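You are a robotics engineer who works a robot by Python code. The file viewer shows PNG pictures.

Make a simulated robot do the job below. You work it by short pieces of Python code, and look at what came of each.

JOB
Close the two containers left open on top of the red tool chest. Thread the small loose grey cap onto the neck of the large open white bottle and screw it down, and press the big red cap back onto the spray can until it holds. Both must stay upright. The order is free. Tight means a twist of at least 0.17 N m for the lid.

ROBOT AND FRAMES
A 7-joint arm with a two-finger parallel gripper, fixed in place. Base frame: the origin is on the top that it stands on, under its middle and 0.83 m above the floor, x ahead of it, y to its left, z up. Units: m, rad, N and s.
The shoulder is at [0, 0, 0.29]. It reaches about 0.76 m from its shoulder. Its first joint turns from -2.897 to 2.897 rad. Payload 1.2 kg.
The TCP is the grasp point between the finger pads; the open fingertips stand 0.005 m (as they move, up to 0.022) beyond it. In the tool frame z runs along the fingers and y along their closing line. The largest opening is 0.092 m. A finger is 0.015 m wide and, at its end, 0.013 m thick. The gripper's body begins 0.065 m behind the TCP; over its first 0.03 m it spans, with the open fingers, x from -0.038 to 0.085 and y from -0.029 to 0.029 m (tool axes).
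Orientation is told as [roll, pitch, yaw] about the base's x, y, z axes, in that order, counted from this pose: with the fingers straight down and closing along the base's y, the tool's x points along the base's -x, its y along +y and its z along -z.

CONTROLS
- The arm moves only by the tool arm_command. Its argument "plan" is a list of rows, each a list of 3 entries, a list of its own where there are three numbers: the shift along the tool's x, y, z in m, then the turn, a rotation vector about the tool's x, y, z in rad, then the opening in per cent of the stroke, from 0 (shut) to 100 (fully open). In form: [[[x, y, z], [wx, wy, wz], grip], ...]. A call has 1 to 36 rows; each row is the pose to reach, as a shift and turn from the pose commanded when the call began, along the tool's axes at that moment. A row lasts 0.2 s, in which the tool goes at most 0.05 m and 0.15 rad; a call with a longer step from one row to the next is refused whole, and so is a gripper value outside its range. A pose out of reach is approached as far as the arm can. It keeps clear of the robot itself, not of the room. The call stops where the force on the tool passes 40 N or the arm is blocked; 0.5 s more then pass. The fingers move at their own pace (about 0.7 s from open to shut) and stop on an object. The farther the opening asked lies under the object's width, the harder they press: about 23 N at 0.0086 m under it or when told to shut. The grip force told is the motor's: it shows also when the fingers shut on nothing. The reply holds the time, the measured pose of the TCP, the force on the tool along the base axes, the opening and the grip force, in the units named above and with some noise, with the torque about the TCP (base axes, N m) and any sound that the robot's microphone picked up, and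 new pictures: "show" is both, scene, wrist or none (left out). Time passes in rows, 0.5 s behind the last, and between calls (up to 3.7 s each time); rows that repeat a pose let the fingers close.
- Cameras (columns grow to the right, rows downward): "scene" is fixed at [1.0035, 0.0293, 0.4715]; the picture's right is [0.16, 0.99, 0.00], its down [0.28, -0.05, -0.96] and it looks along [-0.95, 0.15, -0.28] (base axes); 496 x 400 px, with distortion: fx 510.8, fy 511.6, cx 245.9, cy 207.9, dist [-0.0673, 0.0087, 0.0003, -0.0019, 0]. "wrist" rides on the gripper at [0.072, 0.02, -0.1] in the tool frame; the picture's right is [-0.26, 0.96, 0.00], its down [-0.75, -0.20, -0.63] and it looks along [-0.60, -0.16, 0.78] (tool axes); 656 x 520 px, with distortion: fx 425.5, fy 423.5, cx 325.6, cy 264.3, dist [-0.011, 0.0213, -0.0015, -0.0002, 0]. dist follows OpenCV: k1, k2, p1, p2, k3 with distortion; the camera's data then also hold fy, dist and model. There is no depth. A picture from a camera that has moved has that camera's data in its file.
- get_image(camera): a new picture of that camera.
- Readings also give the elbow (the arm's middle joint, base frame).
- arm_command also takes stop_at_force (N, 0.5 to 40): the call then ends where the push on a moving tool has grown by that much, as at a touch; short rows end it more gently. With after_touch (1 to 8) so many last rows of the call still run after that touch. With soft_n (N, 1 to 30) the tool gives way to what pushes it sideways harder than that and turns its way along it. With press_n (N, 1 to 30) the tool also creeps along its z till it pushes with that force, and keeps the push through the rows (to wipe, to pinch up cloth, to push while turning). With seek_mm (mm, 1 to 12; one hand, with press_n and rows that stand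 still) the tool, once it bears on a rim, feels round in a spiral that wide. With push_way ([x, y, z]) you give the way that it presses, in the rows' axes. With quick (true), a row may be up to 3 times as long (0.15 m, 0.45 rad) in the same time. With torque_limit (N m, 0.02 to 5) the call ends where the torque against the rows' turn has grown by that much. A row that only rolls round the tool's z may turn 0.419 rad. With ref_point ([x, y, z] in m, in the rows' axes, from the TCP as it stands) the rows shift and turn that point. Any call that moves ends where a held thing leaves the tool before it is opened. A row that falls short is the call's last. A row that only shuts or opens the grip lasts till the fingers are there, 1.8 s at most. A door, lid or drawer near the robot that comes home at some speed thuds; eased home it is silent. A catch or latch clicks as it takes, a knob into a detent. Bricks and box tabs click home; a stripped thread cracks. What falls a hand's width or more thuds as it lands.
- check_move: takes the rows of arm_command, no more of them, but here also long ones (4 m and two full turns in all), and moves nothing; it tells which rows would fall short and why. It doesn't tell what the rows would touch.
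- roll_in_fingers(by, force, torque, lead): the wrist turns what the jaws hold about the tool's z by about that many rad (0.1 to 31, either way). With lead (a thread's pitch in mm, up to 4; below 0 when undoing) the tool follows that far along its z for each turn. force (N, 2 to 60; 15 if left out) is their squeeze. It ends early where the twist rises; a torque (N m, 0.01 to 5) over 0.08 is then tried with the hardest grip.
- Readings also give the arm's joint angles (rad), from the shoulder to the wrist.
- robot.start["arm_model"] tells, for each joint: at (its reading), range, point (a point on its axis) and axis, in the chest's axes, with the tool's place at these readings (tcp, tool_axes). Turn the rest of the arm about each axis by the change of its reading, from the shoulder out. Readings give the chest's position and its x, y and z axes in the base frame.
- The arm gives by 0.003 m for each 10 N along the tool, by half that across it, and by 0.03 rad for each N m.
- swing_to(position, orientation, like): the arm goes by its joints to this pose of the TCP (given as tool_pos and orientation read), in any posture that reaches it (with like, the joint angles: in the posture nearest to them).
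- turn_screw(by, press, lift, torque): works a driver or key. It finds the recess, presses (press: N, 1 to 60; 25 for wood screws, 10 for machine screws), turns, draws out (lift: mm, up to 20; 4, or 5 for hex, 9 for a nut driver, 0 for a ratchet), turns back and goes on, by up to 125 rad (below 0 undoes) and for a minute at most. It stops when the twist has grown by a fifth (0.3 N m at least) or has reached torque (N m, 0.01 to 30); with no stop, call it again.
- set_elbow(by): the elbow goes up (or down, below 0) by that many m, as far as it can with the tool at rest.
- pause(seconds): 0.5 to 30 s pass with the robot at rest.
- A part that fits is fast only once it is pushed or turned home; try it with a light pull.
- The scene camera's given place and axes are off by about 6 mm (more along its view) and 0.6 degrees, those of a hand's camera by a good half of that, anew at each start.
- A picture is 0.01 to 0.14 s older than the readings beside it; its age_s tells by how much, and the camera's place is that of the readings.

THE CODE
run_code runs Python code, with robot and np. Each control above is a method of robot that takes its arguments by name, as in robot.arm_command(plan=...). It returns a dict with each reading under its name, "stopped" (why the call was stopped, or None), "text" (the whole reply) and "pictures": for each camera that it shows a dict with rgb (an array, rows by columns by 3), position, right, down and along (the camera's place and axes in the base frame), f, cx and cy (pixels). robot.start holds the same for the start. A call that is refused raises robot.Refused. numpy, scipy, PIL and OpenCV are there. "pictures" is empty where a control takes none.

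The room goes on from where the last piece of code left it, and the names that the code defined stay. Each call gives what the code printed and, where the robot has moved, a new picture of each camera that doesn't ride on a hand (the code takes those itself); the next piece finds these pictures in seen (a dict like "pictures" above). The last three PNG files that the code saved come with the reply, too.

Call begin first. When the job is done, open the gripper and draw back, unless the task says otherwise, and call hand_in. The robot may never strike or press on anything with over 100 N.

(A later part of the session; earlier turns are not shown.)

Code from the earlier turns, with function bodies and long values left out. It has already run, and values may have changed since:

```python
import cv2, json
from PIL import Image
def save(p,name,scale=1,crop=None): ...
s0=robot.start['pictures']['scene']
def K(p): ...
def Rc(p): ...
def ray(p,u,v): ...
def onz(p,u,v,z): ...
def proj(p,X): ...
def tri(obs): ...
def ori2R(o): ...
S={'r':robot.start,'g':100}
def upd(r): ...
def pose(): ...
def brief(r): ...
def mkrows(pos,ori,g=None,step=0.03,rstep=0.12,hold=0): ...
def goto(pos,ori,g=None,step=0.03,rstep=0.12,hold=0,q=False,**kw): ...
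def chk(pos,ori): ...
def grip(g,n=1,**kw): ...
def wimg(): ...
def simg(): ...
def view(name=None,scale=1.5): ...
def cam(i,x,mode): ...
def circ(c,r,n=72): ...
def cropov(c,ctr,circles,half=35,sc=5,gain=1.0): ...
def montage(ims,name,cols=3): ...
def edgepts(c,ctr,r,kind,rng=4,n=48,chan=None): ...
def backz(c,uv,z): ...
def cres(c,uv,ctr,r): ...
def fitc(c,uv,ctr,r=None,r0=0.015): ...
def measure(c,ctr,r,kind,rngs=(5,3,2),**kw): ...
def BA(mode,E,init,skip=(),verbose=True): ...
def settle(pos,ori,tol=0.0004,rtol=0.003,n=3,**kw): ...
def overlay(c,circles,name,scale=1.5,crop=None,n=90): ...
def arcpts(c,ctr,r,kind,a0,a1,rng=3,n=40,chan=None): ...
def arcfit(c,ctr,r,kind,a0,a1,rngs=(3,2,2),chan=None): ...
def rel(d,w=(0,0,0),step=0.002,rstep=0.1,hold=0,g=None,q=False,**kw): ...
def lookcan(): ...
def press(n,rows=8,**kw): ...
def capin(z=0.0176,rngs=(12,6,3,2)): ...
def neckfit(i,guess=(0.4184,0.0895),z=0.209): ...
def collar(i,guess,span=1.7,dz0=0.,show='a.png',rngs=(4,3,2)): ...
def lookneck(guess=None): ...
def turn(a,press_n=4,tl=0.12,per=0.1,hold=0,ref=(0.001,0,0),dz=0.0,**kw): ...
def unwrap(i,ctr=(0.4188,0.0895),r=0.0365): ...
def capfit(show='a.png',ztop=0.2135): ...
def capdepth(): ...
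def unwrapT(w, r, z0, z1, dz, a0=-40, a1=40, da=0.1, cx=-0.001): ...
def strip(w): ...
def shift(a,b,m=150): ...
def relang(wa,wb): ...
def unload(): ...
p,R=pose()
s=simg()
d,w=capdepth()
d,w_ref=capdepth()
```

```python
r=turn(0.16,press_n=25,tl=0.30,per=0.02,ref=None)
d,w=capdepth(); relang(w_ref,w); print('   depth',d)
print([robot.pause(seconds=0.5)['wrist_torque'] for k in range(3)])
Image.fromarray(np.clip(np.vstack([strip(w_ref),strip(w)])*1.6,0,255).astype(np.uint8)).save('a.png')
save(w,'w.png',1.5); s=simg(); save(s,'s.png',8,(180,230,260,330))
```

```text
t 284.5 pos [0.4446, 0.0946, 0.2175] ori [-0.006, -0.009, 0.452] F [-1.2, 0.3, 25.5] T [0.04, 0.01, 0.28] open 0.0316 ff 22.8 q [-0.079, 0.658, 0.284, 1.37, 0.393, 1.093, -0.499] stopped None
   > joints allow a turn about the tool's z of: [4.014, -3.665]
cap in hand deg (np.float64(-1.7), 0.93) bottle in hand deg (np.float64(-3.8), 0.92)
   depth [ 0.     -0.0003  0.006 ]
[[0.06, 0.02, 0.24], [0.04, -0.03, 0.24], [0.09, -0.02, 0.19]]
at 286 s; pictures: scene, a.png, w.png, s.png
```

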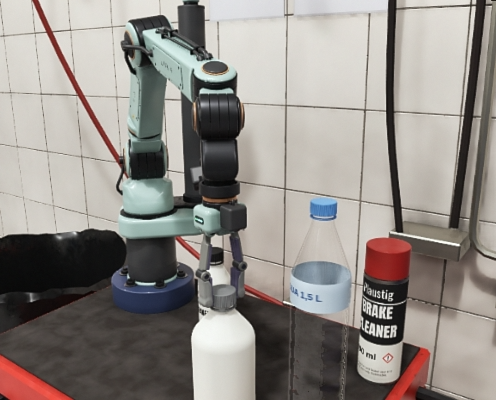

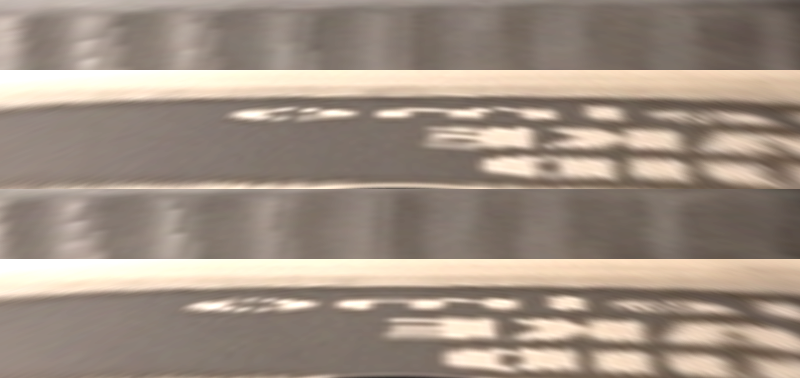

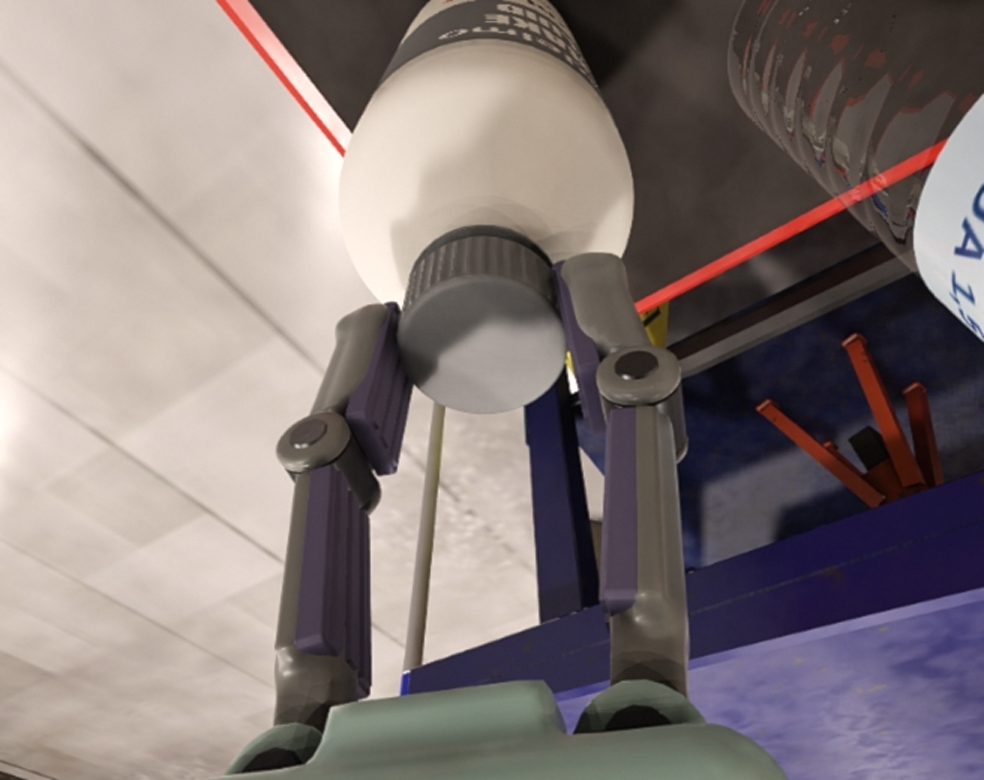

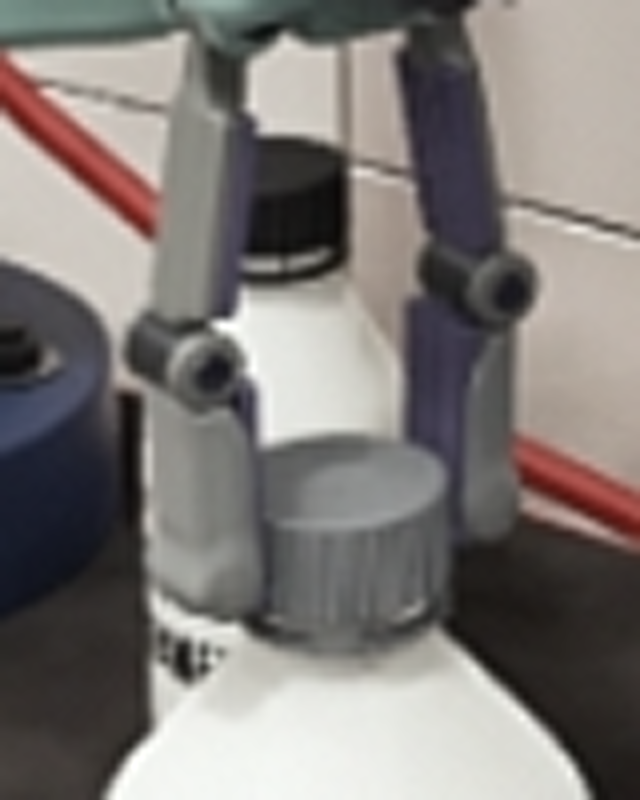

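```python
unload()
d,w2_=capdepth(); relang(w,w2_)
grip(42); grip(60)
rel([0,0,0.05],step=0.008,q=True)
grip(100)
w=view('b.png')
goto([0.42,0.07,0.37],[0,0,0.3],q=True)
goto([0.31,0.17,0.39],[0,0.2,0.1],hold=2)
w=view('w.png')
s=simg()
Image.fromarray(cv2.resize(np.hstack([s0['rgb'][180:,160:440],s['rgb'][180:,160:440]]),None,fx=2.5,fy=2.5,interpolation=cv2.INTER_CUBIC)).save('a.png')
```

```text
[0.445, 0.0946, 0.2175] [-2.52, 0.73, 18.81] [0.04, -0.02, 0.14]
[0.4447, 0.0943, 0.2176] [0.44, 2.96, 13.5] [0.12, -0.02, 0.12]
[0.4447, 0.0945, 0.2176] [1.02, 2.35, 8.79] [0.15, -0.04, 0.05]
[0.4445, 0.0944, 0.2176] [1.67, 1.79, 4.68] [0.23, -0.06, 0.03]
[0.4444, 0.0935, 0.2192] [1.17, 1.86, 2.12] [0.33, -0.05, -0.03]
[0.4441, 0.0938, 0.2198] [1.04, 1.86, 0.4] [0.32, -0.06, 0.0]
cap in hand deg (np.float64(0.3), 0.94) bottle in hand deg (np.float64(-0.5), 0.62)
t 292.7 pos [0.444, 0.0935, 0.2197] ori [-0.006, 0.002, 0.437] F [-0.2, -0.5, 0.6] T [0.0, -0.04, 0.01] open 0.0386 ff 0.2 q [-0.082, 0.66, 0.278, 1.365, 0.396, 1.107, -0.494] stopped None
   > mean force: [0.43, 0.58, -0.07]
   > joints allow a turn about the tool's z of: [4.189, -3.665]
t 293.5 pos [0.444, 0.0935, 0.2196] ori [-0.006, 0.002, 0.437] F [0.1, 0.4, -0.3] T [-0.01, 0.0, 0.01] open 0.0556 ff 0.1 q [-0.082, 0.66, 0.278, 1.365, 0.396, 1.107, -0.494] stopped None
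   > mean force: [-0.01, -0.12, -0.29]
   > joints allow a turn about the tool's z of: [4.189, -3.665]
t 296.2 pos [0.4431, 0.0939, 0.2693] ori [-0.005, 0.0, 0.444] F [-0.4, 0.3, 0.1] T [0.01, -0.01, 0.01] open 0.0923 ff 0.1 q [-0.133, 0.602, 0.208, 1.26, 0.417, 1.265, -0.536] stopped None
   > mean force: [-0.49, -0.13, 0.19]
   > joints allow a turn about the tool's z of: [4.189, -3.84]
54 tool [0.4431 0.0939 0.2693] [-0.005, 0.0, 0.444] cam in tool [ 0.0731  0.0209 -0.1002] along [-0.6002 -0.1663  0.7824]
t 299.8 pos [0.3112, 0.1724, 0.3891] ori [0.001, 0.202, 0.097] F [-0.9, 0.0, 0.0] T [-0.01, 0.01, 0.0] open 0.0923 ff 0.0 q [-0.62, 0.361, -0.112, 1.215, 0.599, 1.789, -0.183] stopped None
   > mean force: [-0.5, 0.36, 0.16]
   > joints allow a turn about the tool's z of: [3.665, -4.712]
55 tool [0.3114 0.1723 0.389 ] [0.003, 0.202, 0.097] cam in tool [ 0.0738  0.0201 -0.1001] along [-0.6042 -0.1645  0.7798]
at 300 s; pictures: scene, b.png, w.png, a.png
```

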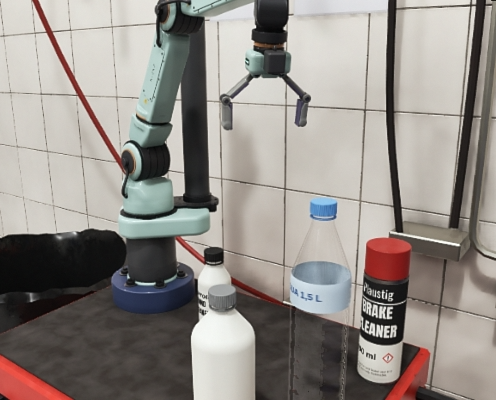

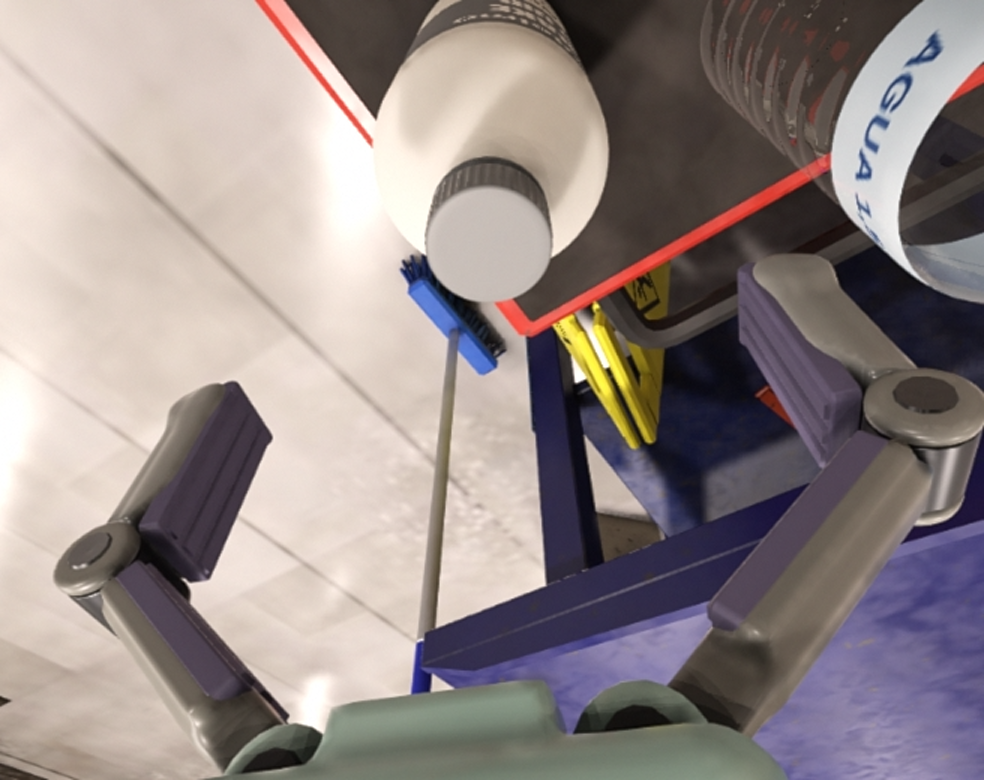

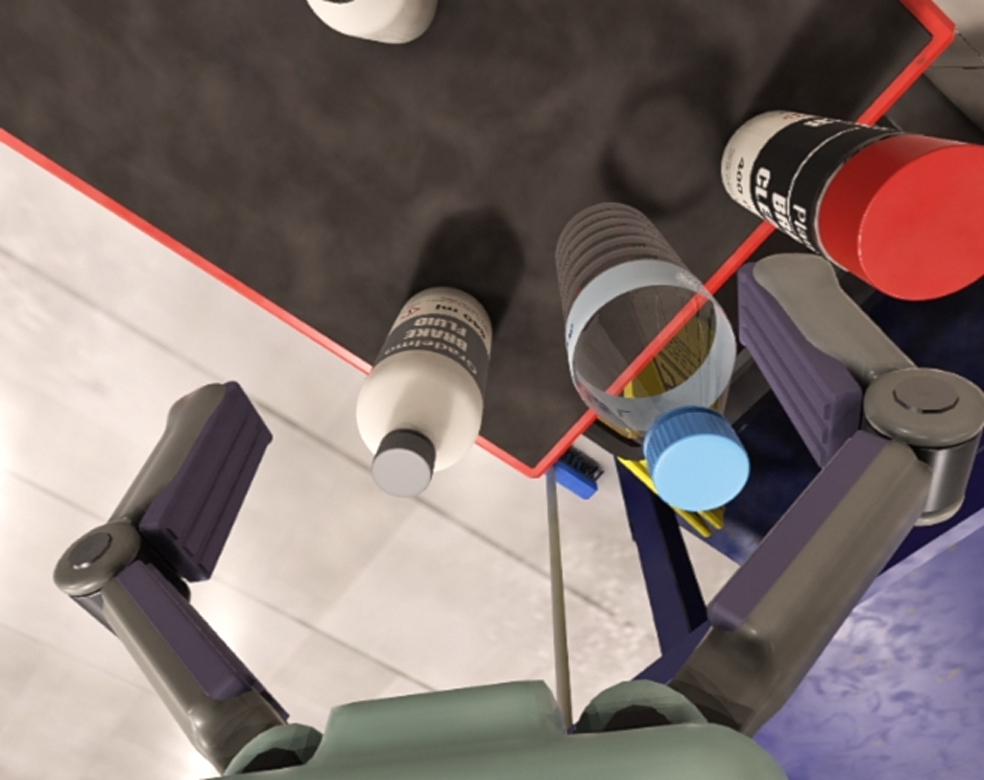

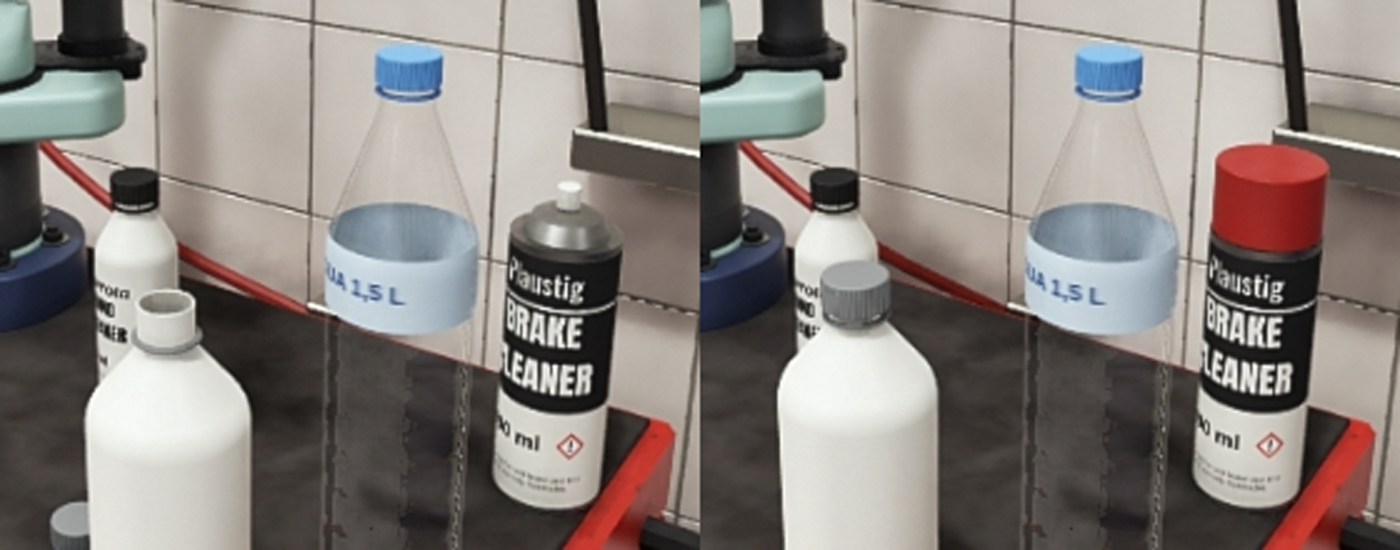

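Request:
hand_in()

```text
Handed in.
```

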